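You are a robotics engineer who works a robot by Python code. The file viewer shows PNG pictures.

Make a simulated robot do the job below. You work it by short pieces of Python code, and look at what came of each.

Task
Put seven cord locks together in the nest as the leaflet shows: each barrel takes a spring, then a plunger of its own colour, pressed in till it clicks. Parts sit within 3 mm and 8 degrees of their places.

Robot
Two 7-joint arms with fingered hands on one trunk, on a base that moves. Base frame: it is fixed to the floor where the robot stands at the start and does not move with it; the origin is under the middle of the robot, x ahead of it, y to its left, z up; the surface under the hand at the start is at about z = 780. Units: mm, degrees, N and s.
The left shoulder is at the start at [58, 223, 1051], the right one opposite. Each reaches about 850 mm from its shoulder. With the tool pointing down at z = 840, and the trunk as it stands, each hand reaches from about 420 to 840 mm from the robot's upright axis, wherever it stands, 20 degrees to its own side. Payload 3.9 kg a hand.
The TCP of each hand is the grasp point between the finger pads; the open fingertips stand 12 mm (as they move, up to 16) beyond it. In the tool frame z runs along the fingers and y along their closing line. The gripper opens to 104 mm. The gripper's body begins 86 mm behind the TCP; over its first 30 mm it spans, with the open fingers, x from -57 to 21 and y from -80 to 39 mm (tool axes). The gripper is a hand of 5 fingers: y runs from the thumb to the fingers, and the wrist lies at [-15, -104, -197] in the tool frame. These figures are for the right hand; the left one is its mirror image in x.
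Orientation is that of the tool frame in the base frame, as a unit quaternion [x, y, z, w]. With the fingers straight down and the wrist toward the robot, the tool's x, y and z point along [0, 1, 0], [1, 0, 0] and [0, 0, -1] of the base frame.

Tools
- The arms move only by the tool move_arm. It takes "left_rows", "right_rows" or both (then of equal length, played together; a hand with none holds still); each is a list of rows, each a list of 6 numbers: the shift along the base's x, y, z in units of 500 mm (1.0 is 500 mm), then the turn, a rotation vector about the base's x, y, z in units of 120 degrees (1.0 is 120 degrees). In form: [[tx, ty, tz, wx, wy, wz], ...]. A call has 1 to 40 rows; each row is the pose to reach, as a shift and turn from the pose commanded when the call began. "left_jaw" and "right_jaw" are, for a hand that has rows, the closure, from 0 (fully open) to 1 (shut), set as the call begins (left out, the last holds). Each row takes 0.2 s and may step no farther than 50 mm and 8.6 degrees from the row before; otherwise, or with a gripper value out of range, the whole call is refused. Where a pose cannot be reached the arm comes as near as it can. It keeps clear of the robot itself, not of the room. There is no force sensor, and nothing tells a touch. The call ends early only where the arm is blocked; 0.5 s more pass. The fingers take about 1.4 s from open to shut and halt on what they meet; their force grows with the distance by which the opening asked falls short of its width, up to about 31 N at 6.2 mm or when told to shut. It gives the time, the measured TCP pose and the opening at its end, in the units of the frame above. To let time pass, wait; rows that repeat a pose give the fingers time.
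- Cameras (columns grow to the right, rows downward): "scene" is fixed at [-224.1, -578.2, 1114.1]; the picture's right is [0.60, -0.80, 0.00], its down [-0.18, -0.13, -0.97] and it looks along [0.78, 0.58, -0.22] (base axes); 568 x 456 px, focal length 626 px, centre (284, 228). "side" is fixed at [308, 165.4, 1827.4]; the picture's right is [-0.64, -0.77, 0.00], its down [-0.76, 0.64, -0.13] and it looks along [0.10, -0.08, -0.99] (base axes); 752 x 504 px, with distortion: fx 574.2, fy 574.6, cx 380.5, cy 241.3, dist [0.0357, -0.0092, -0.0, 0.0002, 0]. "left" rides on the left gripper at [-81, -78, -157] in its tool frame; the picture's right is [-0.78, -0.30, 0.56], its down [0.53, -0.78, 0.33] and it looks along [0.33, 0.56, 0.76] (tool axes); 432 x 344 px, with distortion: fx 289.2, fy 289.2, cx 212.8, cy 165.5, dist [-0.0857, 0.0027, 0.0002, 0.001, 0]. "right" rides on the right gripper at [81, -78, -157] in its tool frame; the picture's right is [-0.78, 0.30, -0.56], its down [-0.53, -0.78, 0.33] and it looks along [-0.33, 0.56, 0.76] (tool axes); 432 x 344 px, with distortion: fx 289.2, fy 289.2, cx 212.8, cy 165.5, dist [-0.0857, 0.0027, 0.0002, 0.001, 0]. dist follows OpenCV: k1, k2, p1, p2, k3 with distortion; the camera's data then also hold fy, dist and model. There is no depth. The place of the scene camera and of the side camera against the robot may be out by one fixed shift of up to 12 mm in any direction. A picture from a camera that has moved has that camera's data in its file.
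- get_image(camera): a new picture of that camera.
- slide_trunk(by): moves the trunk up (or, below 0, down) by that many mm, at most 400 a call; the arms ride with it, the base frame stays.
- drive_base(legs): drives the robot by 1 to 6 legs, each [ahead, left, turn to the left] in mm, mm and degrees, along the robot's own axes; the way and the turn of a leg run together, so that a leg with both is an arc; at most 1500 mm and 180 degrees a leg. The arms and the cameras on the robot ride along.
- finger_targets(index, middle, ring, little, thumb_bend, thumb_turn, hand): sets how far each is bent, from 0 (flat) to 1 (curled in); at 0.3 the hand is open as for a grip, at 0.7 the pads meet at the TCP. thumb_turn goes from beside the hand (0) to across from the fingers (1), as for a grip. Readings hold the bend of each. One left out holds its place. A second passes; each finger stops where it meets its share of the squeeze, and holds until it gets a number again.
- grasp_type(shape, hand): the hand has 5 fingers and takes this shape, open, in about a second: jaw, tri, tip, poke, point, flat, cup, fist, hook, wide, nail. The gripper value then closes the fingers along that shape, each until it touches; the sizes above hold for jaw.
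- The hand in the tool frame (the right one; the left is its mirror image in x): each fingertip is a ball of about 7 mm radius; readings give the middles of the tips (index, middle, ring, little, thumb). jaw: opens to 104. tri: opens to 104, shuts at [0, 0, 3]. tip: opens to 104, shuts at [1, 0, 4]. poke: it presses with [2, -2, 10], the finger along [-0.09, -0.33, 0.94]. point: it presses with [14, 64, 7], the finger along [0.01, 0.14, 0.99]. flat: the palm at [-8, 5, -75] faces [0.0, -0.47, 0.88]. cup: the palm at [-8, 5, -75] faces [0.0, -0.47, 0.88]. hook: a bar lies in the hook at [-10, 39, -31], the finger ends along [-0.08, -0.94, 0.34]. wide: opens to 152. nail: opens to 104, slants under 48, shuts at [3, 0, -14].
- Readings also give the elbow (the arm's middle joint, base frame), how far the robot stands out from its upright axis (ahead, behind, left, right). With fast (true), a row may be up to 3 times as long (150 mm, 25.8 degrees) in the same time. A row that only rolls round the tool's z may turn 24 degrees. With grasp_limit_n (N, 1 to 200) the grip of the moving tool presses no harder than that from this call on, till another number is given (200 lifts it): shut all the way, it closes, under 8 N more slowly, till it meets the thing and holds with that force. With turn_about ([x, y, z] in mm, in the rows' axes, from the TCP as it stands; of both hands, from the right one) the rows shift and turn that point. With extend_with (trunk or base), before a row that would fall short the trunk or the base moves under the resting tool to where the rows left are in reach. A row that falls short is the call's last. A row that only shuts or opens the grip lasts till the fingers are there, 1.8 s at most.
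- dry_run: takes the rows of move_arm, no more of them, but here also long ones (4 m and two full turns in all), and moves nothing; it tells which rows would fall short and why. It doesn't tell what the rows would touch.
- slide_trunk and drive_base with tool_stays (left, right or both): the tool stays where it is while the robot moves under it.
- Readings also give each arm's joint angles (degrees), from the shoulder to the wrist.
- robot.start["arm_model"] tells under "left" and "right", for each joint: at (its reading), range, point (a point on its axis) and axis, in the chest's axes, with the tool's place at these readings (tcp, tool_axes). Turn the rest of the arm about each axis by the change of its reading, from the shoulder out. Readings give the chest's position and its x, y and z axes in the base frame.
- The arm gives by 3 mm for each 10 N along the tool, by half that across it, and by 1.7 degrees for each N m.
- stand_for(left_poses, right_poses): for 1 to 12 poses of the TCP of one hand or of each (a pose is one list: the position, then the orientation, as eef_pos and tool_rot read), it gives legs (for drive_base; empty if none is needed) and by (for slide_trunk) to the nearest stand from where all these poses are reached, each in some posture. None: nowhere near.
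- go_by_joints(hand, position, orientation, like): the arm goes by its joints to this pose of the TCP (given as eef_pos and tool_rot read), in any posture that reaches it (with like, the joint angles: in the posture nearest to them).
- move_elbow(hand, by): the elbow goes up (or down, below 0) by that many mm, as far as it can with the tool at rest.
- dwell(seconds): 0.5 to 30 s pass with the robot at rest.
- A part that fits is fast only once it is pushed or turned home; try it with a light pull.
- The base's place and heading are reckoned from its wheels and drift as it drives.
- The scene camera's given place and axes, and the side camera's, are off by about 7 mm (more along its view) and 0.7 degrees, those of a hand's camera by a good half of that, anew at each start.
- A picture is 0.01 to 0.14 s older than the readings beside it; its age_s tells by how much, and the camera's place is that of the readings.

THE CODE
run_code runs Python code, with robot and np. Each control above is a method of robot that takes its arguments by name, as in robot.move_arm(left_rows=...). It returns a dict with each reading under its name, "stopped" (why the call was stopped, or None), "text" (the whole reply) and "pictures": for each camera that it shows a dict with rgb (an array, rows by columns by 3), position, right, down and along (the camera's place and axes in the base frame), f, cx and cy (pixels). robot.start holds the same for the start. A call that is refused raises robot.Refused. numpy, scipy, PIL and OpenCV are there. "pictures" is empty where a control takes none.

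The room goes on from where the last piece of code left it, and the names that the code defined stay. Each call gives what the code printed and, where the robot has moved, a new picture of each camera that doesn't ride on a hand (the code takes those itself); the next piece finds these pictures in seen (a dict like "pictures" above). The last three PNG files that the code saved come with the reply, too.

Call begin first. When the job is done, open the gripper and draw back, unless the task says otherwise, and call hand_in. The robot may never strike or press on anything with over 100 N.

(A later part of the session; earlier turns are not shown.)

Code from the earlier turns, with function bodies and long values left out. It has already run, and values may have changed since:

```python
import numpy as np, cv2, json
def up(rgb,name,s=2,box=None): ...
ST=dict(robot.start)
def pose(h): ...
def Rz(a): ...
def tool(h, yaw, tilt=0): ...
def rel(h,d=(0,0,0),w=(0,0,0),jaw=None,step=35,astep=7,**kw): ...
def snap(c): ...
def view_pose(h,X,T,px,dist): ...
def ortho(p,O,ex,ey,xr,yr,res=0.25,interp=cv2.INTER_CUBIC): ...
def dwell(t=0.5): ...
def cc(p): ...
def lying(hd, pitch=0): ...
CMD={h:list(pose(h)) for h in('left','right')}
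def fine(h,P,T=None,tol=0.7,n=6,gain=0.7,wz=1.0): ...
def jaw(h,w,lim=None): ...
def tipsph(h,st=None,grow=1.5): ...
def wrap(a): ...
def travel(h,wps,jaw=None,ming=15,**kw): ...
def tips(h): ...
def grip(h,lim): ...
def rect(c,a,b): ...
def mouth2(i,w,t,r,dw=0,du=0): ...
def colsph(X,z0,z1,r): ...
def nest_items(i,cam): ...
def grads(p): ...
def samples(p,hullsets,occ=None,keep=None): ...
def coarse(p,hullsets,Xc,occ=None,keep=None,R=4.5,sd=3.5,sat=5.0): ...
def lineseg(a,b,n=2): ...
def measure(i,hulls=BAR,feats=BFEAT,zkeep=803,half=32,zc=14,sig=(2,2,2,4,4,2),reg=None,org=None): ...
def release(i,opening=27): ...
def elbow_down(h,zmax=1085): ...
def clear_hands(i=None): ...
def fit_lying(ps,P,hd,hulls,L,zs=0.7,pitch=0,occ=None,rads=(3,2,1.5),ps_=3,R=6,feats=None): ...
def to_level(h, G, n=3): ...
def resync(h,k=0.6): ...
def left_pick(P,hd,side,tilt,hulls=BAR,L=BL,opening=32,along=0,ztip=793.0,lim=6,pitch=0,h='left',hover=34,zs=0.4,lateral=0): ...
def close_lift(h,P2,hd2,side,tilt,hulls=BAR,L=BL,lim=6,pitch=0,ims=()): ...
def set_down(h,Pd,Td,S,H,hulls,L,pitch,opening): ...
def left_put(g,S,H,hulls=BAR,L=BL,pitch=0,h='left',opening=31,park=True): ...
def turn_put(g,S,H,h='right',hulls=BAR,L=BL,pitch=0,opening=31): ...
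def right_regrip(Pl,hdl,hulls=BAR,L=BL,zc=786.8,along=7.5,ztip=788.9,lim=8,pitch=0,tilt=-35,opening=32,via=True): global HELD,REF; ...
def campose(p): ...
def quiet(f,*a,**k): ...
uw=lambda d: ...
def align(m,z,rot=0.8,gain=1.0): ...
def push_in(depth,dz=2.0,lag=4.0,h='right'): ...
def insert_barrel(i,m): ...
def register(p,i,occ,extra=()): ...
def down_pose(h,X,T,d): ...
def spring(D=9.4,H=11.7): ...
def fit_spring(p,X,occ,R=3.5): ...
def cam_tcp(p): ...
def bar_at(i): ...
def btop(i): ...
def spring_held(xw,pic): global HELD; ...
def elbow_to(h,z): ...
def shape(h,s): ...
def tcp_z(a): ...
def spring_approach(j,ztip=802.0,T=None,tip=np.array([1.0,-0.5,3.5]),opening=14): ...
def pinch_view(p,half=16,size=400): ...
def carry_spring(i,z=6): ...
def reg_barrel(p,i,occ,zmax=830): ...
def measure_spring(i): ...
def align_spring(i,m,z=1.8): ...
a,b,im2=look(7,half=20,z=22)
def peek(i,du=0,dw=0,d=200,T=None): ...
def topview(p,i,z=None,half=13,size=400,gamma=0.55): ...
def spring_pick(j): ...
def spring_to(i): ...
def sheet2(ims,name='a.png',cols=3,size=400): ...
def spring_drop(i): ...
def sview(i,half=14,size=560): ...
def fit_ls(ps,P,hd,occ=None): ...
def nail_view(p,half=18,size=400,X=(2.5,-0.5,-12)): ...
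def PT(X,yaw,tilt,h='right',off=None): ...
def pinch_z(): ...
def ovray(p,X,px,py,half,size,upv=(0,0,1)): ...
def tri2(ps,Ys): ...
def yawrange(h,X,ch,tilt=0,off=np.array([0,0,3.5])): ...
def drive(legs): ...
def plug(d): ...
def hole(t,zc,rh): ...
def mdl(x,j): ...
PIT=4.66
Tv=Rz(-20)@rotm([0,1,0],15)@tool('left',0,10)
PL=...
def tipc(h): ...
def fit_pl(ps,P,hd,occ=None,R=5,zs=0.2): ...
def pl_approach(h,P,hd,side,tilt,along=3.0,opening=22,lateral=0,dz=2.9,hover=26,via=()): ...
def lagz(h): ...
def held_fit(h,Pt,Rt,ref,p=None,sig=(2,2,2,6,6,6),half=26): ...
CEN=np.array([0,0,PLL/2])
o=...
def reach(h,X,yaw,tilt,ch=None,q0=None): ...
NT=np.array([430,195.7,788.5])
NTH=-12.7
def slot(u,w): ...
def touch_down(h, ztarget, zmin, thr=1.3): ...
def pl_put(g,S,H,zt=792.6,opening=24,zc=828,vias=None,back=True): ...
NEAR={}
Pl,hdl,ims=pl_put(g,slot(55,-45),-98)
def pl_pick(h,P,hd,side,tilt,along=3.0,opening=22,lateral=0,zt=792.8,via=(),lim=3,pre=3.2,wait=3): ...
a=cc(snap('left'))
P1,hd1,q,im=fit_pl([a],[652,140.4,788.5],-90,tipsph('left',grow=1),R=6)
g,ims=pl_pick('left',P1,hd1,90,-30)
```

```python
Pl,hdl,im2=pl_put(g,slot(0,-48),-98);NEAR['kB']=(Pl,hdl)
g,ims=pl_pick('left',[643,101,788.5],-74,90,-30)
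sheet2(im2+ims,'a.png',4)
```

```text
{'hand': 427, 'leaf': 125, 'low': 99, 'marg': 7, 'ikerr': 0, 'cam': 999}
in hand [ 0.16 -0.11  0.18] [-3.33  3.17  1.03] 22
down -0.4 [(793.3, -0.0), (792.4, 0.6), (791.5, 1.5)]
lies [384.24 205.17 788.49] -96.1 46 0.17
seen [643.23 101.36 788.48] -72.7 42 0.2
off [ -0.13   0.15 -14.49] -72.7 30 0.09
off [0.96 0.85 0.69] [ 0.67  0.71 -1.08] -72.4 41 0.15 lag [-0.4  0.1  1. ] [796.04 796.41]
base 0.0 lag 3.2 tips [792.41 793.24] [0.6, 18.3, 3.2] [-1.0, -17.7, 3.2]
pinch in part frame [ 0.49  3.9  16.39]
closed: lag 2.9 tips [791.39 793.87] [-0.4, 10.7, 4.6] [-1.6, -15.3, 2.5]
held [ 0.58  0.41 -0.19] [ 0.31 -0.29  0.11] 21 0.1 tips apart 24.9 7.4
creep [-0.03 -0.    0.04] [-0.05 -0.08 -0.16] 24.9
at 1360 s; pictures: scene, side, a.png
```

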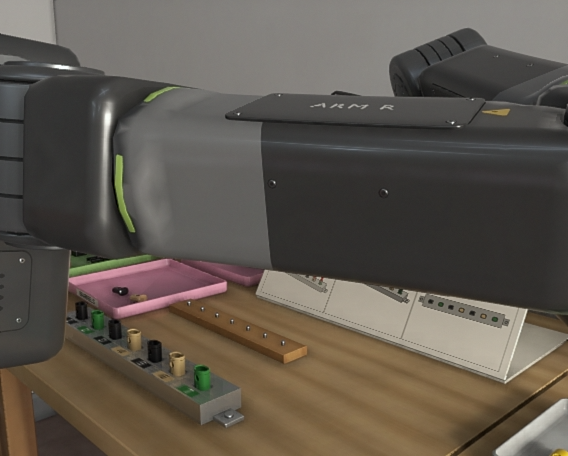

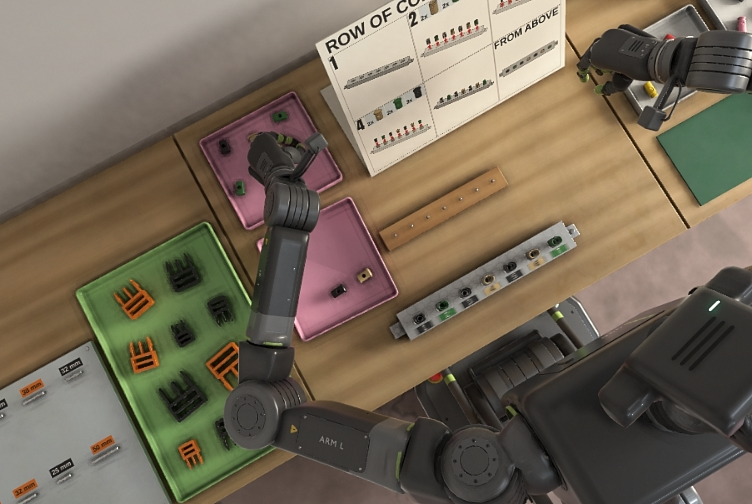

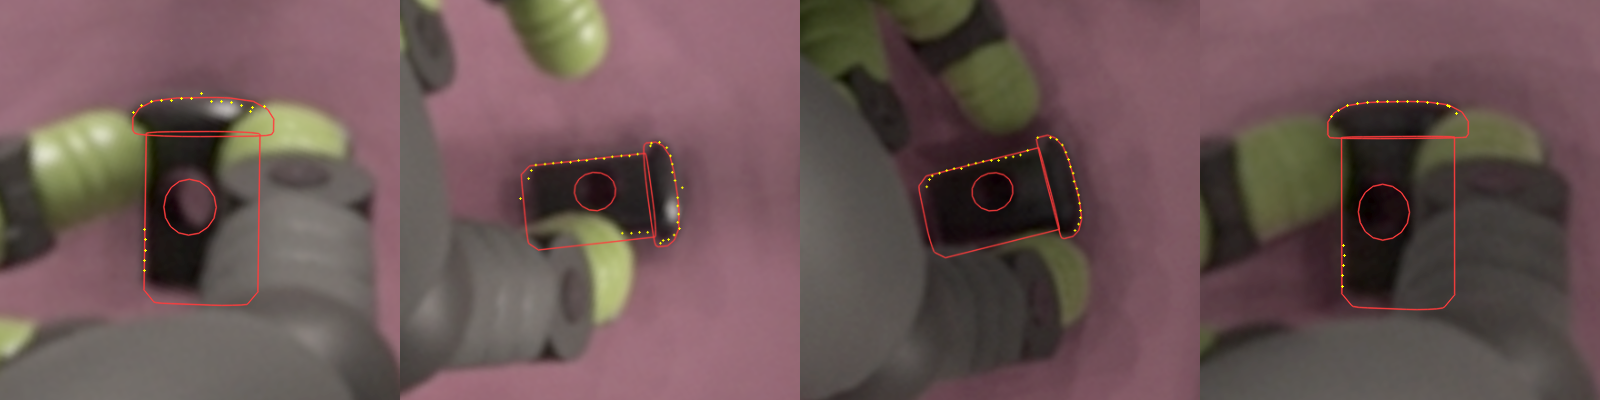

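```python
Pl,hdl,im2=pl_put(g,slot(55,10),-98);NEAR['kC']=(Pl,hdl)
g,ims=pl_pick('left',[705,84,788.5],68,-90,-22,along=2.0)
sheet2(im2+ims,'a.png',4)
```

```text
{'hand': 376, 'leaf': 74, 'low': 94, 'marg': 11, 'ikerr': 0, 'cam': 999}
in hand [ 0.4  -0.05 -0.03] [ 1.33 -3.    1.47] 19
down 0.3 [(794.0, -0.3), (793.1, 0.6), (792.2, 2.0)]
lies [428.12 138.56 788.49] -97.6 42 0.13
seen [704.04  86.1  788.45] 71.1 55 0.25
off [  1.37   0.16 -14.83] 70.3 57 0.21
off [ 1.56  3.45 -0.75] [3.82 0.52 0.11] 70.8 69 0.12 lag [-2.5 -0.9 -0.4] [793.36 794.78]
base 0.2 lag 3.1 tips [792.41 794.13] [0.1, 18.1, 4.5] [0.1, -20.1, 2.6]
pinch in part frame [ 0.12  3.03 14.4 ]
closed: lag 2.9 tips [793.71 794.06] [-1.1, 10.8, 3.4] [-1.5, -13.7, 3.1]
held [-0.3   0.91 -0.17] [-5.75  1.97 -2.26] 32 0.2 tips apart 24.5 9.1
creep [0.07 0.17 0.43] [ 0.66  0.34 -0.01] 24.5
at 1394 s; pictures: scene, side, a.png
```

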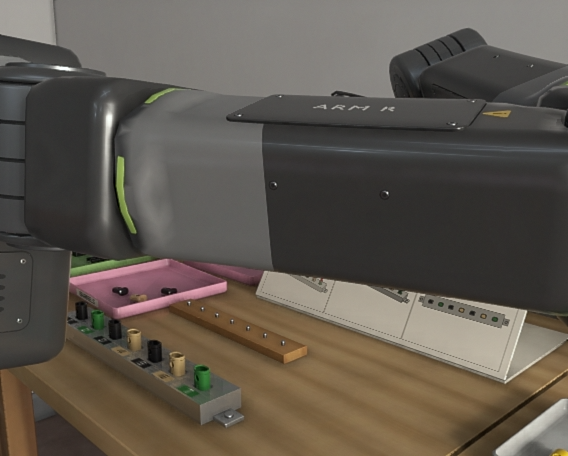

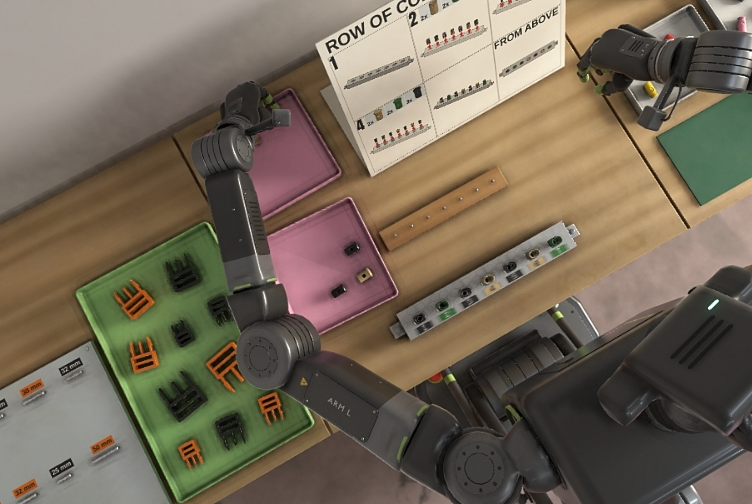

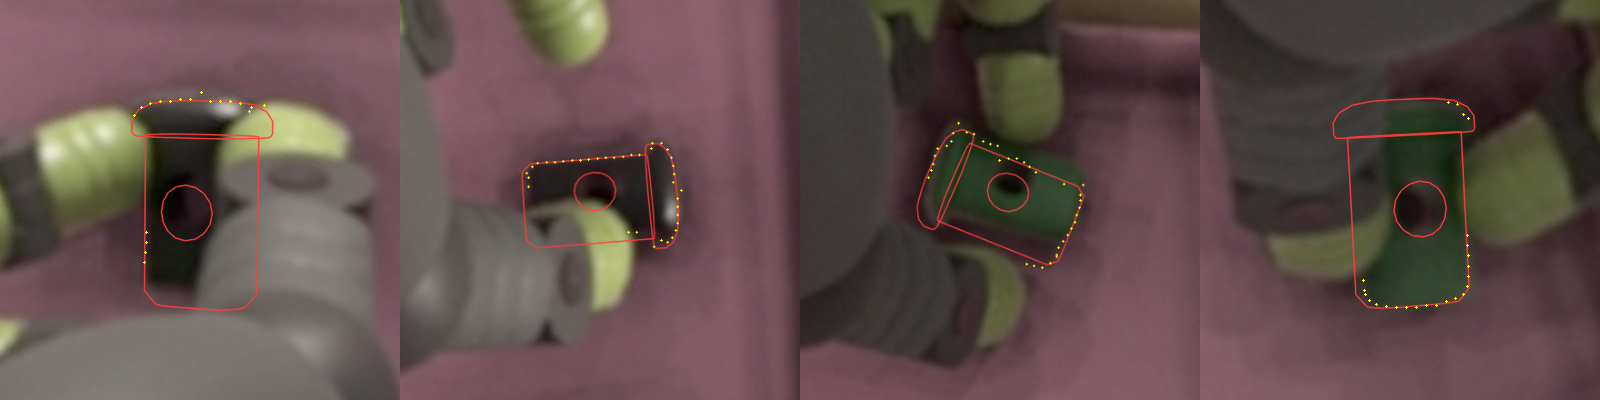

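```python
g['turn']=-115
H=wrap(g['hd']-115);print(H,reach('left',np.r_[slot(-3,14)[:2],793],g['yaw']-115,-22))
Pl,hdl,im2=pl_put(g,slot(-3,14),H);NEAR['gA']=(Pl,hdl)
ps=snap('side');print(ST['left_joint angles'],ST['left_elbow'])
sheet2(im2,'a.png',2)
```

```text
-44.16163414636321 (11, 118)
{'hand': 424, 'leaf': 77, 'low': 110, 'marg': 8, 'ikerr': 0, 'cam': 999}
in hand [1.11 0.9  1.7 ] [-4.8   2.65 -1.39] 38
down -0.2 [(793.8, 1.3), (792.9, 1.0), (792.0, 1.8)]
lies [444.8  191.84 788.44] -45.9 62 0.23
[89.7, 46.7, -81.4, 77.7, 122.1, -110.3, -78.5] [344.2, 383.5, 1034.1]
at 1411 s; pictures: scene, side, a.png
```

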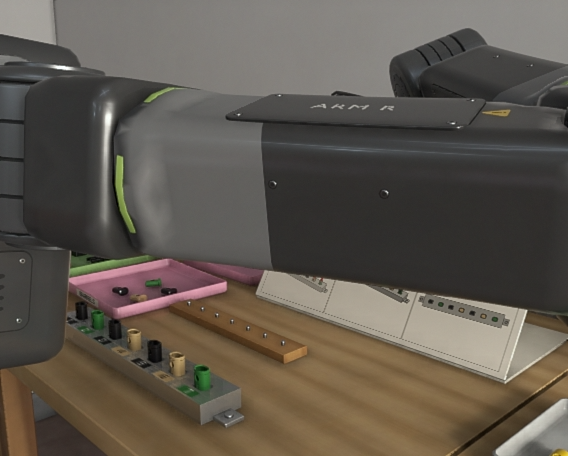

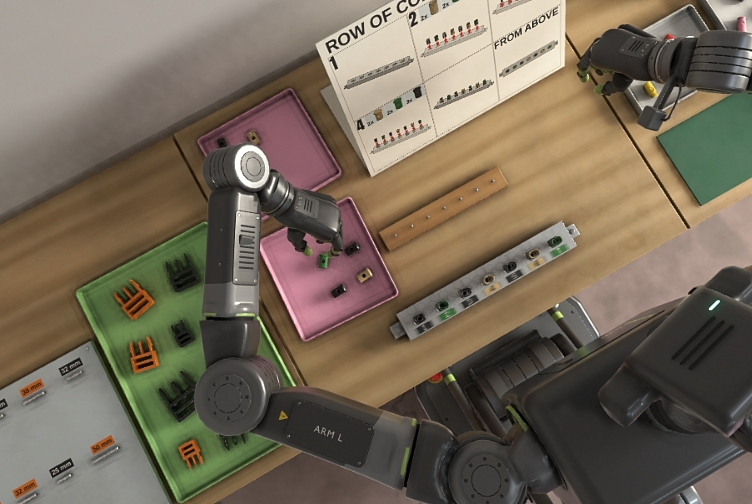

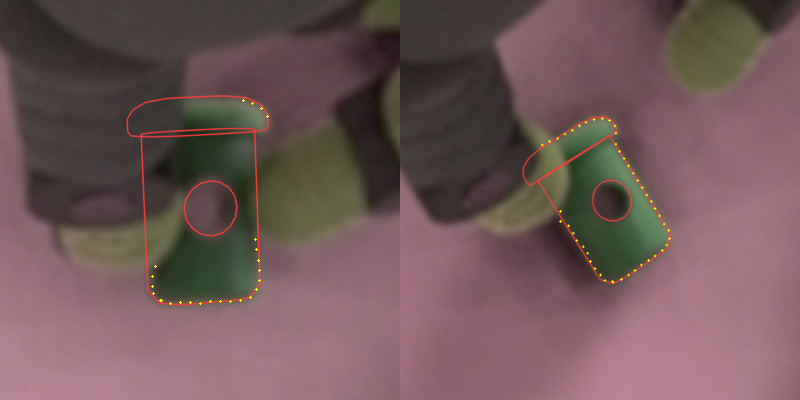

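```python
P0=CMD['left'][0]+[0,0,25]
P=view_pose('left',[680,190,788],Tv,(330,80),255)
print(travel('left',[(P0,CMD['left'][1]),(P0+[30,20,10],tool('left',-80,-10)),(P,Tv)]));dwell();sv=cc(snap('left'));print(sv['position'])
FAR={}
for k in('tA','kA','gB'):
    v=PL[k];P1,hd1,q,im=fit_pl([sv],[v[0]+6,v[1]+1,788.5],v[2],R=6);FAR[k]=(P1,hd1);print(k,P1,hd1,q['n'],q['med'])
im=[ortho(sv,[680,190,z],[0,-1,0],[1,0,0],(-100,100),(-100,100),0.25) for z in(783,796)];up(np.hstack(im),'a.png',1)
```

```text
{'hand': 405, 'leaf': 134, 'low': 188, 'marg': 5, 'ikerr': 0, 'cam': 999}
[ 591.2   222.49 1019.42]
tA [703.61 147.82 788.48] -5.4448381291121315 56 0.19
kA [729.64 200.94 788.47] 162.54608405908812 54 0.19
gB [647.94 223.97 788.44] 148.09499578265843 70 0.24
at 1416 s; pictures: scene, side, a.png
```

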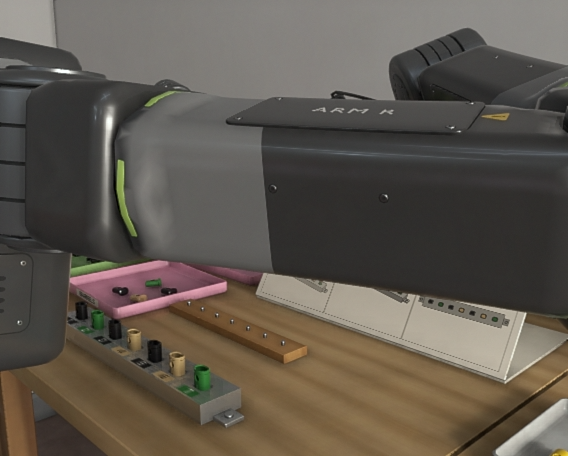

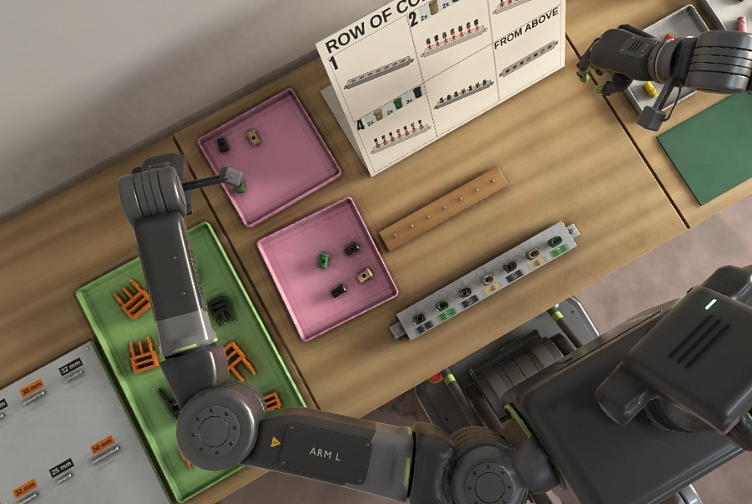

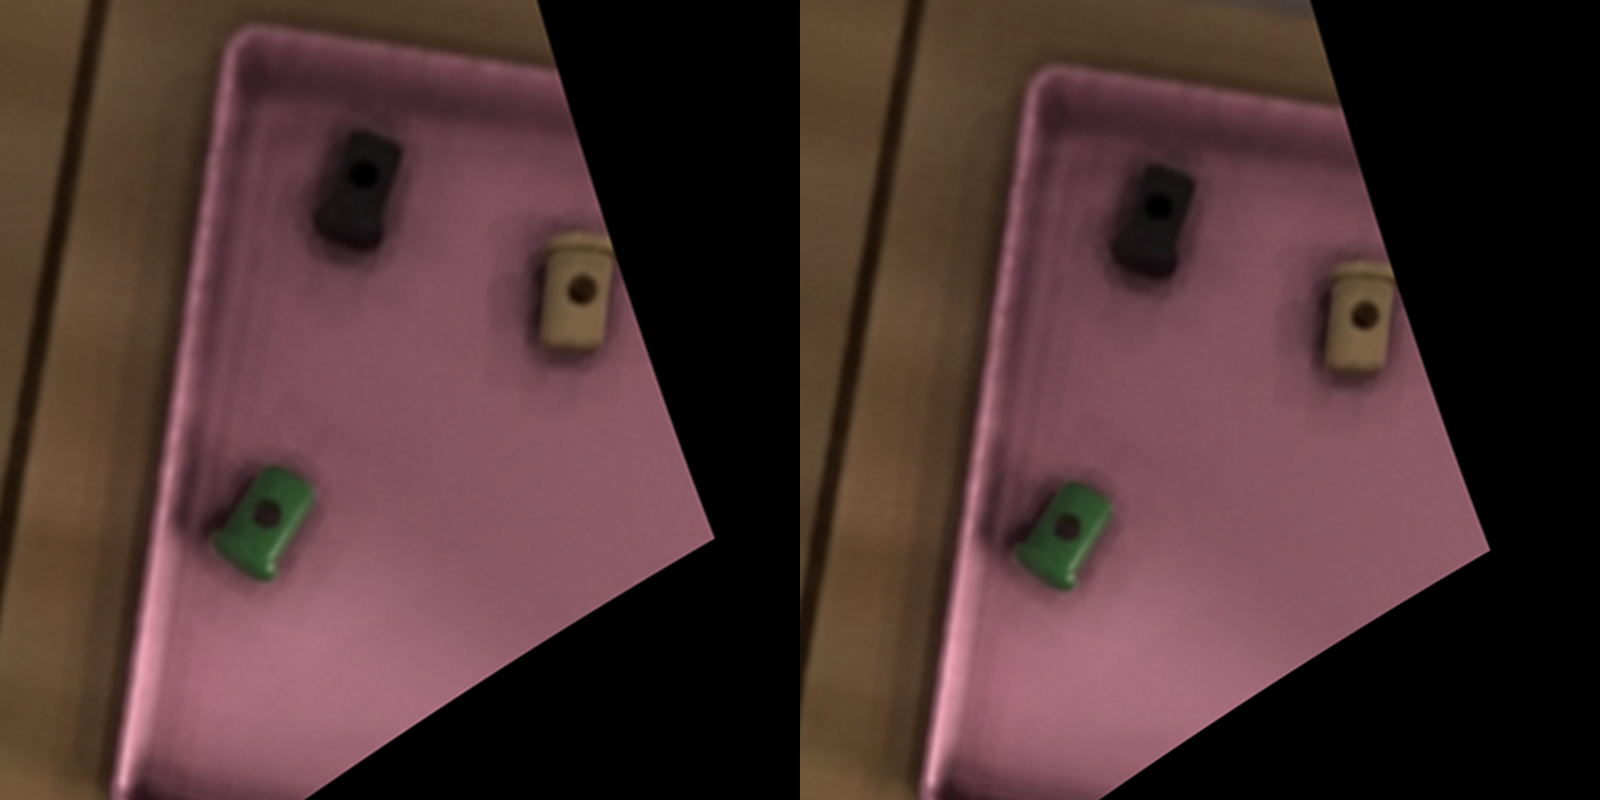

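```python
def drag(P,hd,side,dest,turn,tilt=-15,zt=792.8):
    h='left'
    g,ims=pl_approach(h,P,hd,side,tilt,along=0,opening=33,dz=zt+2.3-P[2])
    d=g['d'][:2]
    if np.linalg.norm(d)>3: sheet2(ims,'a.png',2);raise RuntimeError('off')
    rel(h,np.r_[0.8*d,0]);touch_down(h,zt,zt-0.8)
    jaw(h,0,3);dwell(2);ft=ST[h+'_fingertips'];print('tips apart',ft[0][1]-ft[4][1]);v=[nail_view(snap(h),half=28,X=(-1,-0.5,5))]
    if ft[0][1]-ft[4][1]<33: sheet2(ims+v,'a.png',3);raise RuntimeError('not held by ends')
    rel(h,[0,0,2.2],step=1);X0=CMD[h][0]+CMD[h][1]@tipc(h);X1=np.r_[dest,X0[2]];y0=wrap(g['hd']+side)
    wps=[PT(X0+(X1-X0)*f,y0+turn*max(0,(f-0.25)/0.75),tilt,h,tipc(h)) for f in np.linspace(0,1,9)[1:]]
    print(travel(h,wps,step=5,astep=4));dwell();ft=ST[h+'_fingertips'];print('tips apart',ft[0][1]-ft[4][1],tips(h)[:,2]);v.append(nail_view(snap(h),half=28,X=(-1,-0.5,5)))
    rel(h,[0,0,-1.5]);jaw(h,36,8);dwell(0.5);rel(h,[0,0,24],step=6);dwell()
    a=cc(snap(h));Pl,hdl,q,im=fit_pl([a],np.r_[dest,788.5],g['hd']+turn,tipsph(h,grow=1),R=6);print('lies',Pl,hdl,q['n'],q['med'])
    return Pl,hdl,ims[-1:]+v+im
print([reach('left',[635,180,793],y,t) for y,t in((28,-15),(-62,-28))])
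Pl,hdl,ims=drag(FAR['gB'][0],FAR['gB'][1],180,[635,180],60);FAR['gB']=(Pl,hdl)
sheet2(ims,'a.png',4)
```

```text
[(38, 87), (13, 173)]
seen [648.96 224.14 788.39] 147.7 63 0.24
off [  0.13   0.46 -12.86] 146.9 58 0.23
off [-1.36 -1.45 -0.01] [-1.93 -0.33  0.36] 147.5 62 0.18 lag [ 0.6 -0.7  1.2] [795.73 796.35]
down 0.4 [(794.0, 1.0), (793.1, 0.2), (792.2, 0.9)]
tips apart 38.2
{'hand': 425, 'leaf': 88, 'low': 106, 'marg': 47, 'ikerr': 0, 'cam': 999}
tips apart 36.3 [793.59 794.6 ]
lies [633.64 178.47 788.46] 207.86758672872597 54 0.15
at 1442 s; pictures: scene, side, a.png
```

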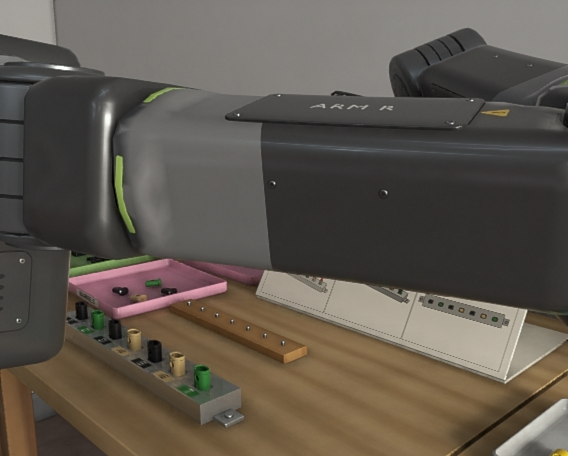

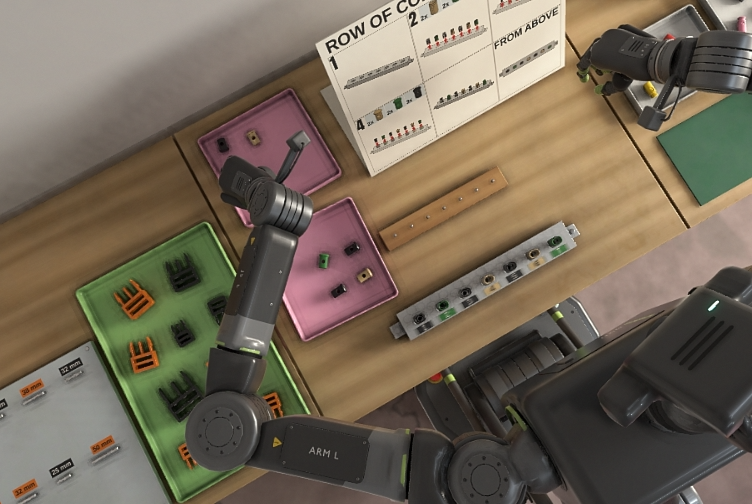

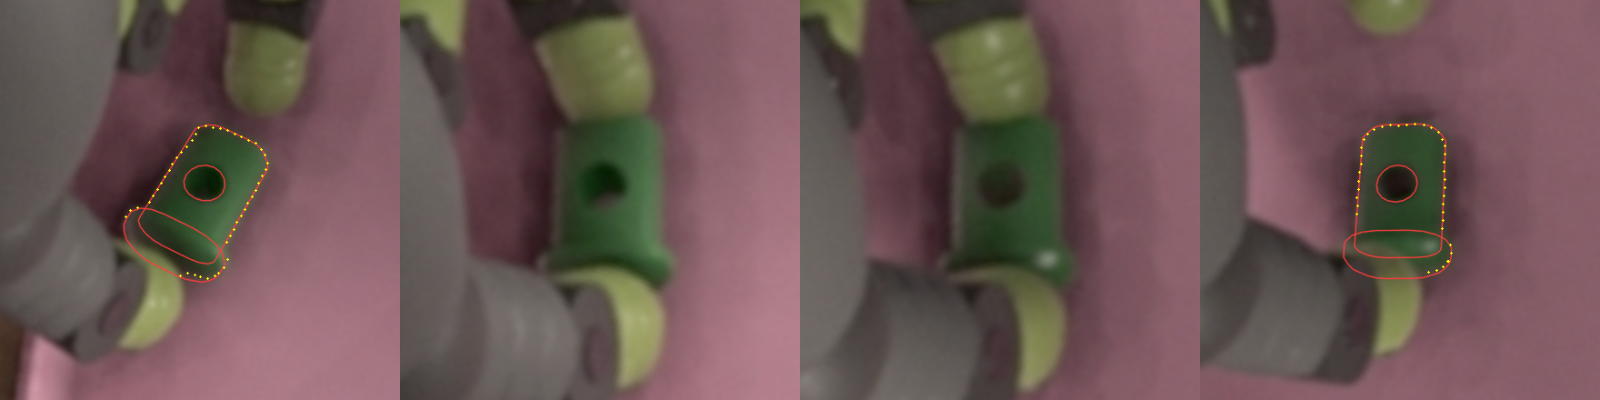

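```python
rel('left',[0,0,45])
g,ims=pl_pick('left',np.r_[FAR['gB'][0][:2],788.5],wrap(FAR['gB'][1]),90,-25)
Pl,hdl,im2=pl_put(g,slot(52,55),-102);NEAR['gB']=(Pl,hdl)
sheet2(ims+im2,'a.png',4)
```

```text
seen [633.4  178.51 788.44] -152.0 62 0.19
off [ -0.54   1.05 -15.58] -152.9 50 0.22
off [ 1.71 -0.59  0.72] [ 0.82  1.1  -1.37] -153.2 51 0.15 lag [ 0.5 -1.5 -0.3] [794.79 795.37]
base -0.1 lag 3.3 tips [792.21 793.2 ] [0.0, 16.9, 3.4] [-0.6, -19.1, 2.6]
pinch in part frame [ 1.49  4.72 16.41]
closed: lag 3.9 tips [792.18 794.41] [-0.3, 9.1, 5.1] [-0.9, -16.3, 3.0]
held [ 0.46 -0.04  0.96] [-1.24  0.71  0.44] 29 0.13 tips apart 24.8 5.4
creep [-0.3  -0.42 -0.6 ] [0.87 0.01 0.37] 24.8
{'hand': 375, 'leaf': 107, 'low': 106, 'marg': 20, 'ikerr': 0, 'cam': 999}
in hand [ 0.06 -0.17  0.39] [ 0.75 -2.11 -2.37] 29
down -0.5 [(793.3, -0.1), (792.4, 0.9), (791.5, 2.0)]
lies [473.   131.37 788.47] -102.5 56 0.14
at 1478 s; pictures: scene, side, a.png
```

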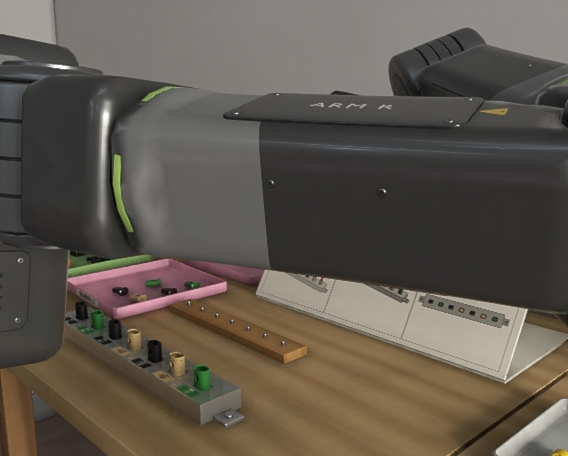

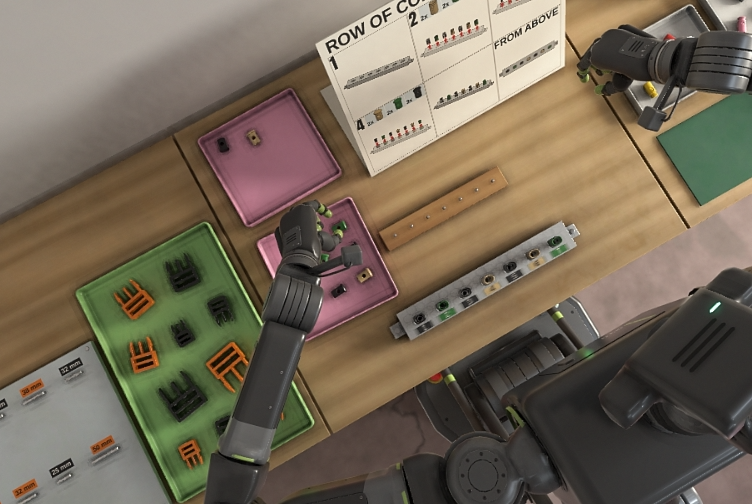

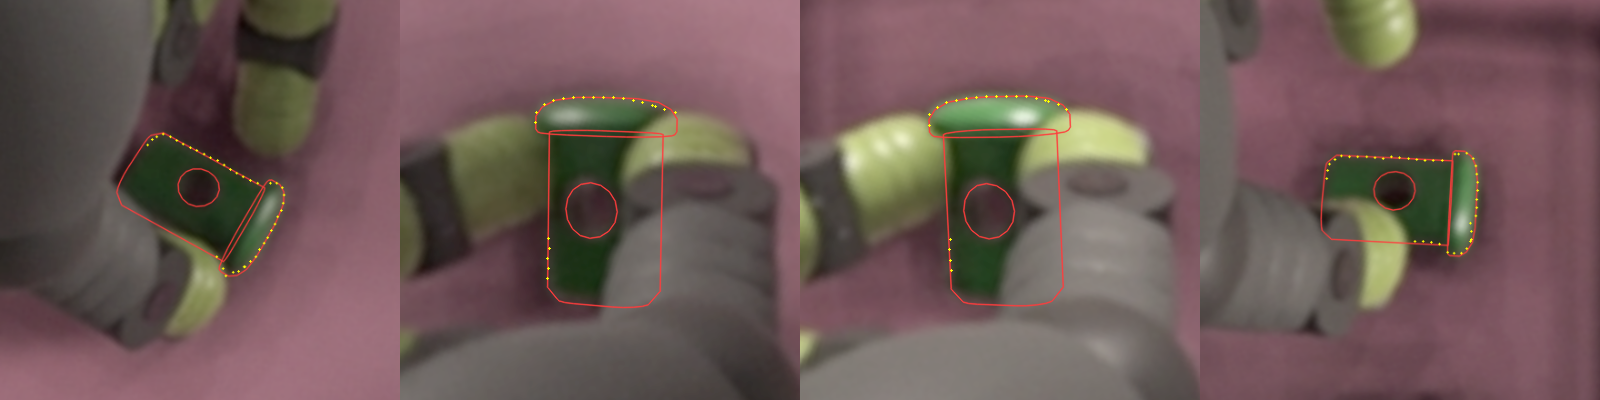

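```python
print([reach('left',[625,150,793],y,t) for y,t in((-85,-10),(5,-21))])
Pl,hdl,ims0=drag(FAR['tA'][0],FAR['tA'][1],0,[625,150],-80,tilt=-10);FAR['tA']=(Pl,hdl)
rel('left',[0,0,45])
g,ims=pl_pick('left',np.r_[FAR['tA'][0][:2],788.5],wrap(FAR['tA'][1]),90,-22)
Pl,hdl,im2=pl_put(g,slot(-45,54),-102);NEAR['tA']=(Pl,hdl)
sheet2(ims0+ims+im2,'a.png',4)
```

```text
[(27, 118), (48, 108)]
seen [703.72 147.39 788.46] -6.1 63 0.23
off [ -0.19  -0.79 -13.03] -5.6 60 0.26
off [-1.16  0.85 -0.41] [ 0.74 -1.15  0.6 ] -5.9 69 0.18 lag [-1.  -0.8  0. ] [795.78 796.2 ]
down -1.3 [(793.3, 0.5), (792.4, 0.8), (791.5, 1.7)]
tips apart 38.1
{'hand': 426, 'leaf': 79, 'low': 112, 'marg': 29, 'ikerr': 0, 'cam': 999}
tips apart 37.3 [793.71 794.17]
lies [626.2  148.75 788.5 ] -86.03475270991122 64 0.22
seen [625.1  148.31 788.49] -86.9 58 0.11
off [  1.38   1.18 -13.2 ] -86.6 41 0.14
off [-0.07  0.3  -0.43] [0.29 0.12 0.42] -86.9 55 0.09 lag [ 0.9 -0.5 -0.6] [793.76 794.91]
base -0.9 lag 2.8 tips [792.32 794.75] [0.6, 16.4, 4.2] [-1.1, -19.2, 2.2]
pinch in part frame [-0.18  3.77 16.23]
closed: lag 2.0 tips [792.65 792.01] [-1.3, 10.5, 3.0] [-0.3, -15.1, 3.2]
held [ 0.56  0.93 -0.48] [-0.81  1.04  1.42] 40 0.08 tips apart 26.6 14.8
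creep [-0.3  -0.48  0.5 ] [-1.23 -1.05  0.01] 27.3
{'hand': 426, 'leaf': 118, 'low': 110, 'marg': 29, 'ikerr': 0, 'cam': 999}
in hand [0.23 0.22 0.97] [-0.29 -1.62 -0.78] 44
down -0.9 [(793.6, 0.4), (792.7, 0.3), (791.8, 1.2)]
lies [491.96 226.82 788.49] -102.1 53 0.11
at 1538 s; pictures: scene, side, a.png
```

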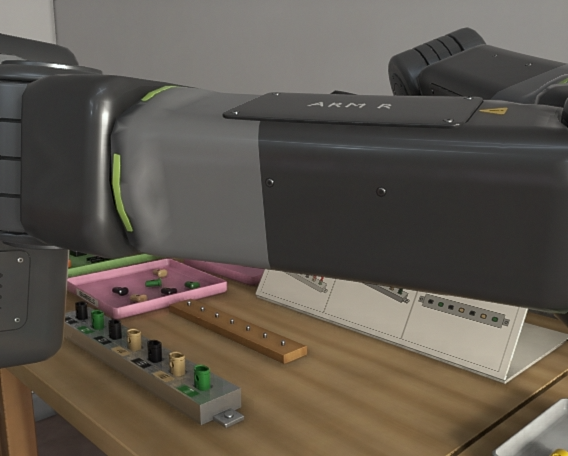

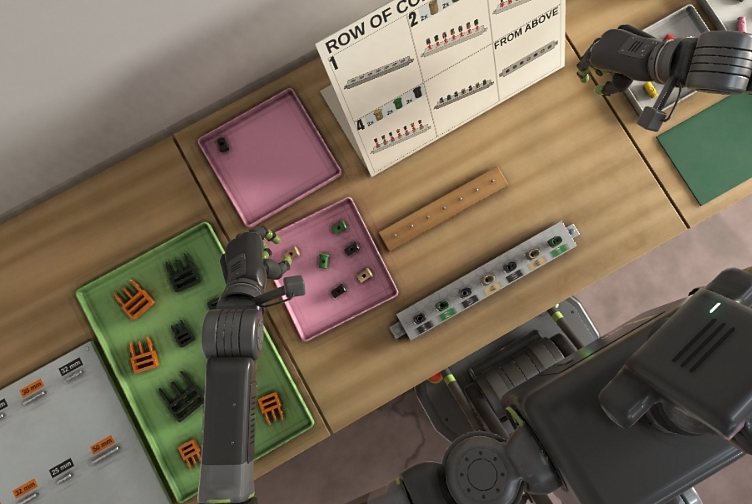

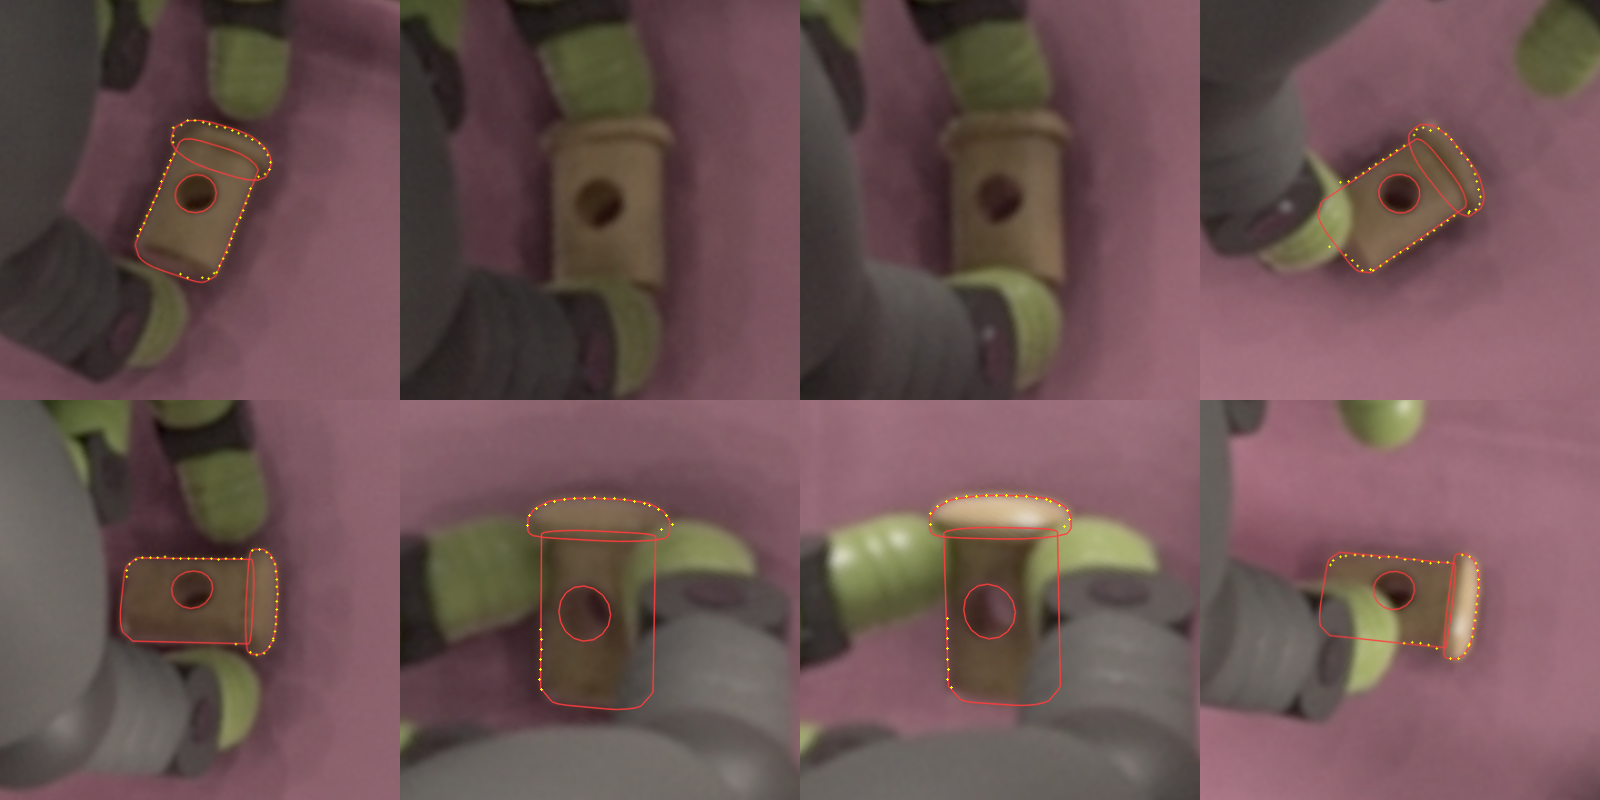

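```python
print(reach('left',[729.6,201,793],72.5,-22),reach('left',np.r_[slot(-48,-10)[:2],793],-120,-22))
via=[(np.array([580,225,890.]),tool('left',20,-22)),(np.array([670,215,890.]),tool('left',55,-22))]
g,ims=pl_pick('left',np.r_[FAR['kA'][0][:2],788.5],162.5,-90,-22,along=2.0,opening=20.5,lateral=-0.8,via=via)
print(ST['left_joint angles'],ST['left_elbow'])
sheet2(ims,'a.png',2)
```

```text
(25, 63) (13, 175)
seen [730.55 199.97 788.49] 161.9 51 0.14
off [ -0.42  -2.17 -13.69] 162.9 38 0.11
off [-0.02 -1.99  0.03] [-0.59 -1.9  -0.02] 160.6 40 0.13 lag [ 0.5  1.3 -0.8] [795.27 796.22]
base -1.1 lag 3.3 tips [793.34 794.36] [-1.3, 16.8, 3.5] [-0.3, -17.6, 2.2]
pinch in part frame [ 0.74  5.03 17.74]
closed: lag 2.3 tips [792.6  793.37] [-0.7, 11.0, 4.1] [-1.2, -15.6, 3.6]
held [-0.96 -0.48  0.68] [-5.47 -4.47 -0.29] 42 0.16 tips apart 26.6 9.1
creep [-0.75  0.4   0.28] [ 0.72 -0.59 -3.06] 25.2
[84.9, 33.5, -81.9, 65.5, 37.4, -85.4, 124.4] [371.4, 316.6, 1007.7]
at 1557 s; pictures: scene, side, a.png
```

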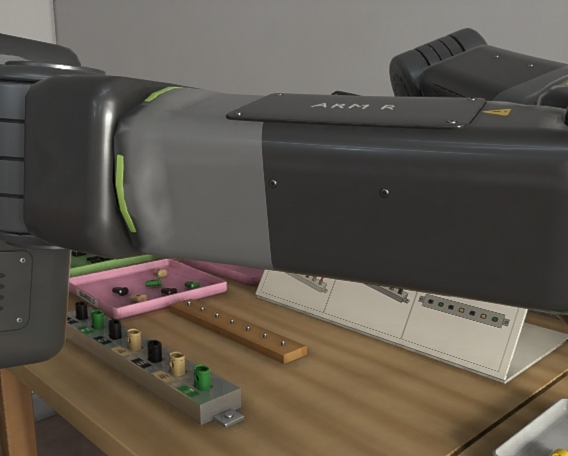

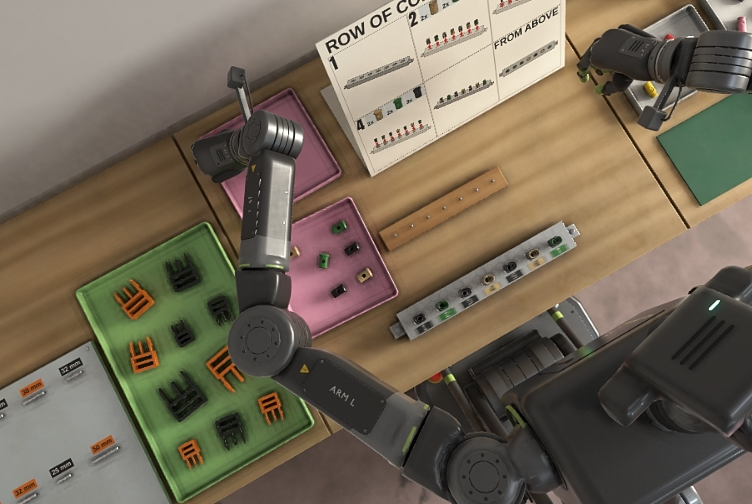

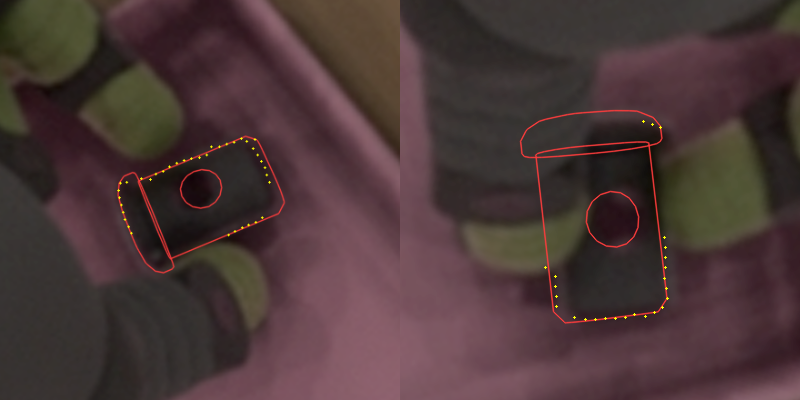

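```python
X0=CMD['left'][0]+CMD['left'][1]@tipc('left');X1=np.array([640,175,806.])
wps=[PT(np.r_[X0[:2],806],g['yaw'],-22,'left',tipc('left'))]+[PT(np.r_[(X0+(X1-X0)*min(1,f*1.5))[:2],806],g['yaw']-110*f,-22,'left',tipc('left')) for f in np.linspace(0,1,6)[1:]]
print(travel('left',wps,step=12,astep=6));dwell();g['yaw']-=110;g['hd']-=110
o=held_fit('left',g['Pt'],g['Rt'],CEN);ft=ST['left_fingertips'];print(o[0]-g['Pt'],o[2],o[3]['n'],ft[0][1]-ft[4][1])
if ft[0][1]-ft[4][1]>23:
    g['turn']=-85;H=wrap(g['hd']-85)
    Pl,hdl,im2=pl_put(g,slot(-48,-10),H);NEAR['kA']=(Pl,hdl);sheet2([o[4]]+im2,'a.png',3)
print(NEAR)
```

```text
{'hand': 411, 'leaf': 66, 'low': 111, 'marg': 30, 'ikerr': 0, 'cam': 999}
[1.98 1.28 1.28] [ 7.63 -0.67 -2.05] 38 24.2
{'hand': 467, 'leaf': 149, 'low': 110, 'marg': 10, 'ikerr': 0, 'cam': 999}
in hand [-0.05  0.54 -0.2 ] [-0.16 -0.2  -0.48] 3
Traceback (most recent call last):
  File "code159", line 7, in <module>
    Pl,hdl,im2=pl_put(g,slot(-48,-10),H);NEAR['kA']=(Pl,hdl);sheet2([o[4]]+im2,'a.png',3)
               ~~~~~~^^^^^^^^^^^^^^^^^^^
  File "code148", line 19, in pl_put
    if o[3]['n']<14: sheet2([o[4]],'a.png',1);raise RuntimeError('not in hand?')
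                                              ^^^^^^^^^^^^^^^^^^^^^^^^^^^^^^^^^^
RuntimeError: not in hand?
at 1567 s; pictures: scene, side, a.png
```

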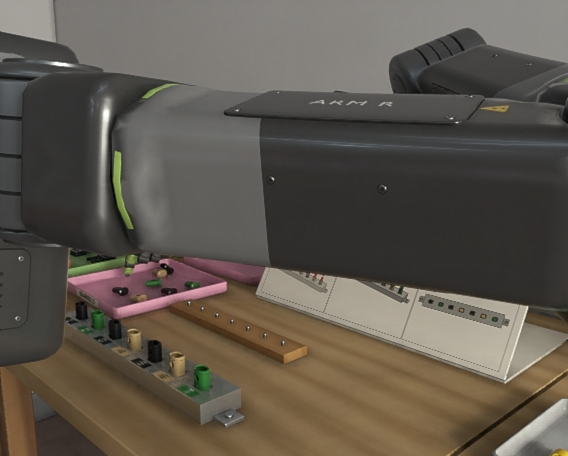

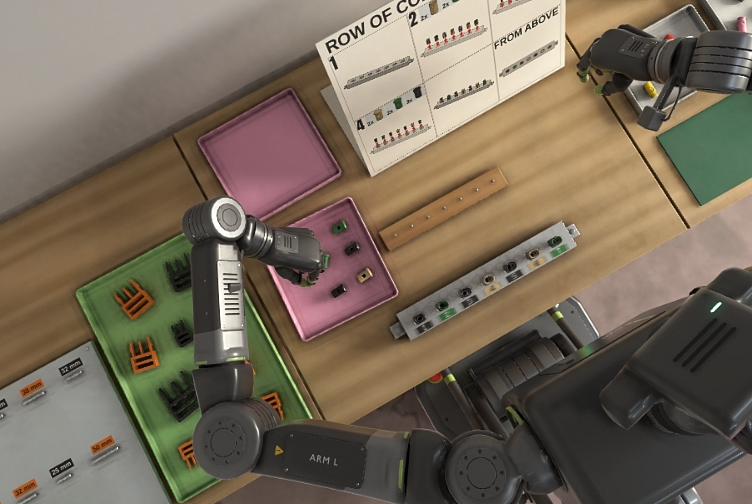

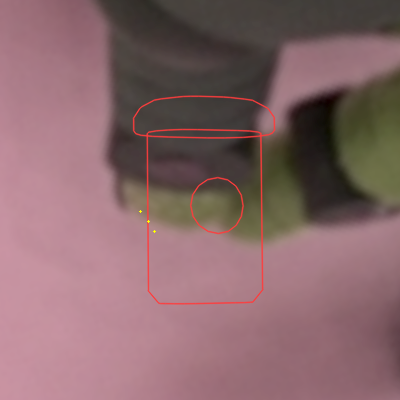

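```python
jaw('left',22,8)
P0=CMD['left'][0]+[0,0,60]
P=view_pose('left',NT,Tv,(320,85),290)
print(travel('left',[(P0,CMD['left'][1]),(P0+[0,30,10],tool('left',-70,-10)),(P,Tv)]));dwell();sv=cc(snap('left'));print(sv['position'])
im=ortho(sv,NT,[0,-1,0],[1,0,0],(-125,125),(-125,125),0.28);up(im,'a.png',1)
```

```text
{'hand': 433, 'leaf': 178, 'low': 140, 'marg': 7, 'ikerr': 0, 'cam': 999}
[ 322.24  223.87 1054.11]
at 1574 s; pictures: scene, side, a.png
```

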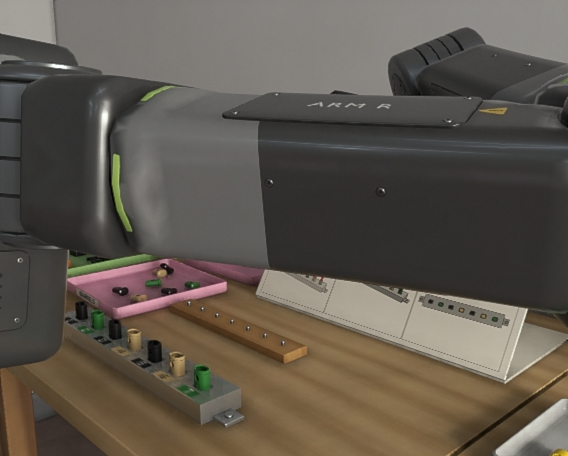

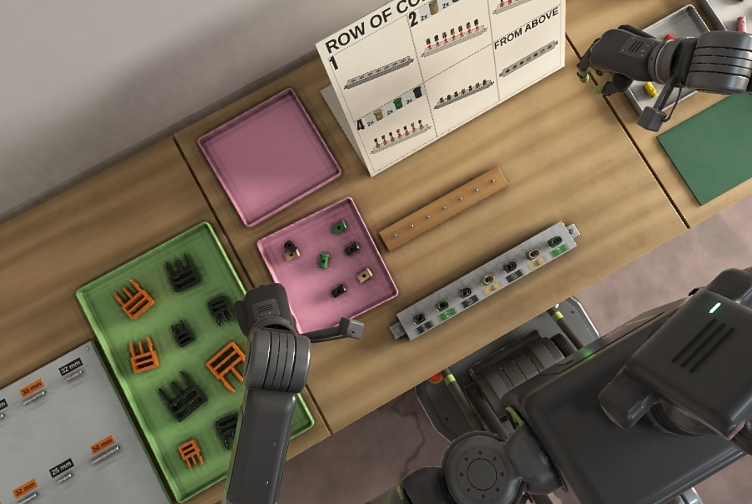

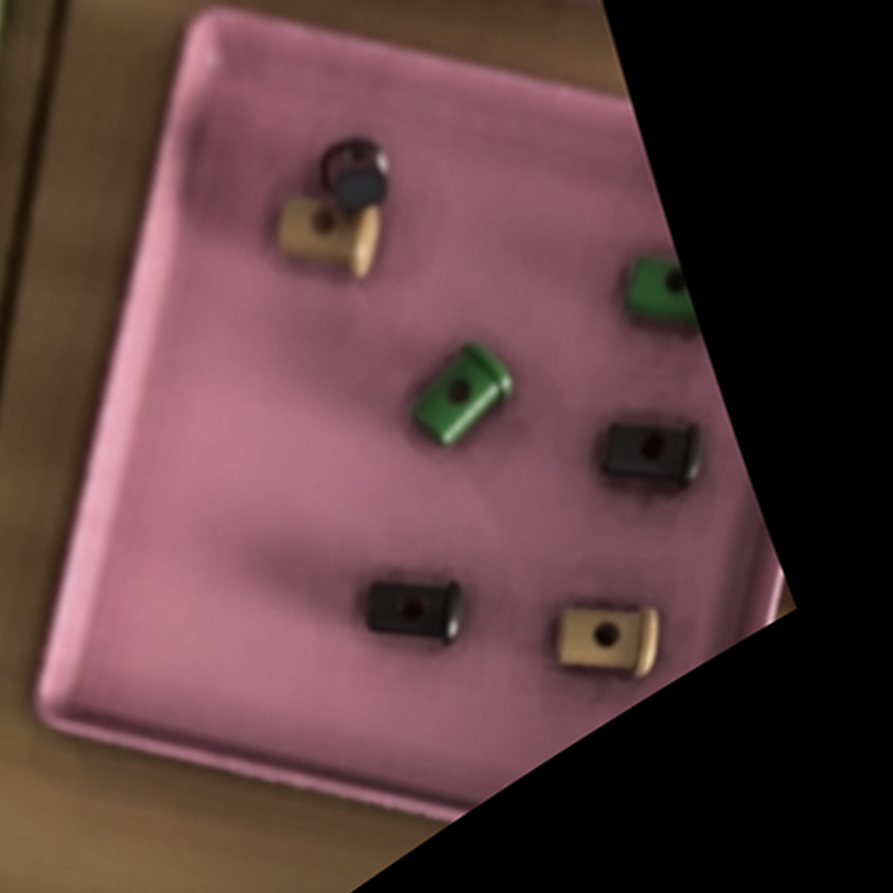

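```python
P1,hd1,q,im=fit_pl([sv],NEAR['tA'][0],NEAR['tA'][1],R=4);print(P1,hd1,q['n'],q['med'])
h='left'
g,ims=pl_approach(h,np.r_[P1[:2],788.5],hd1,0,-12,along=0,opening=36,dz=793+9-788.5,hover=40,via=[(np.array([450,260,900.]),tool('left',-70,-10))])
sheet2(im+ims,'a.png',3,500)
```

```text
[490.16 228.72 788.46] -102.7047944400346 49 0.17
seen [491.04 228.24 788.49] -102.8 54 0.14
off [ -0.4    0.22 -14.95] -103.1 56 0.12
off [-1.55  0.98  0.7 ] [-1.83 -0.59 -0.36] -102.6 64 0.19 lag [ 0.3 -0.2  0.3] [800.89 802.29]
at 1582 s; pictures: scene, side, a.png
```

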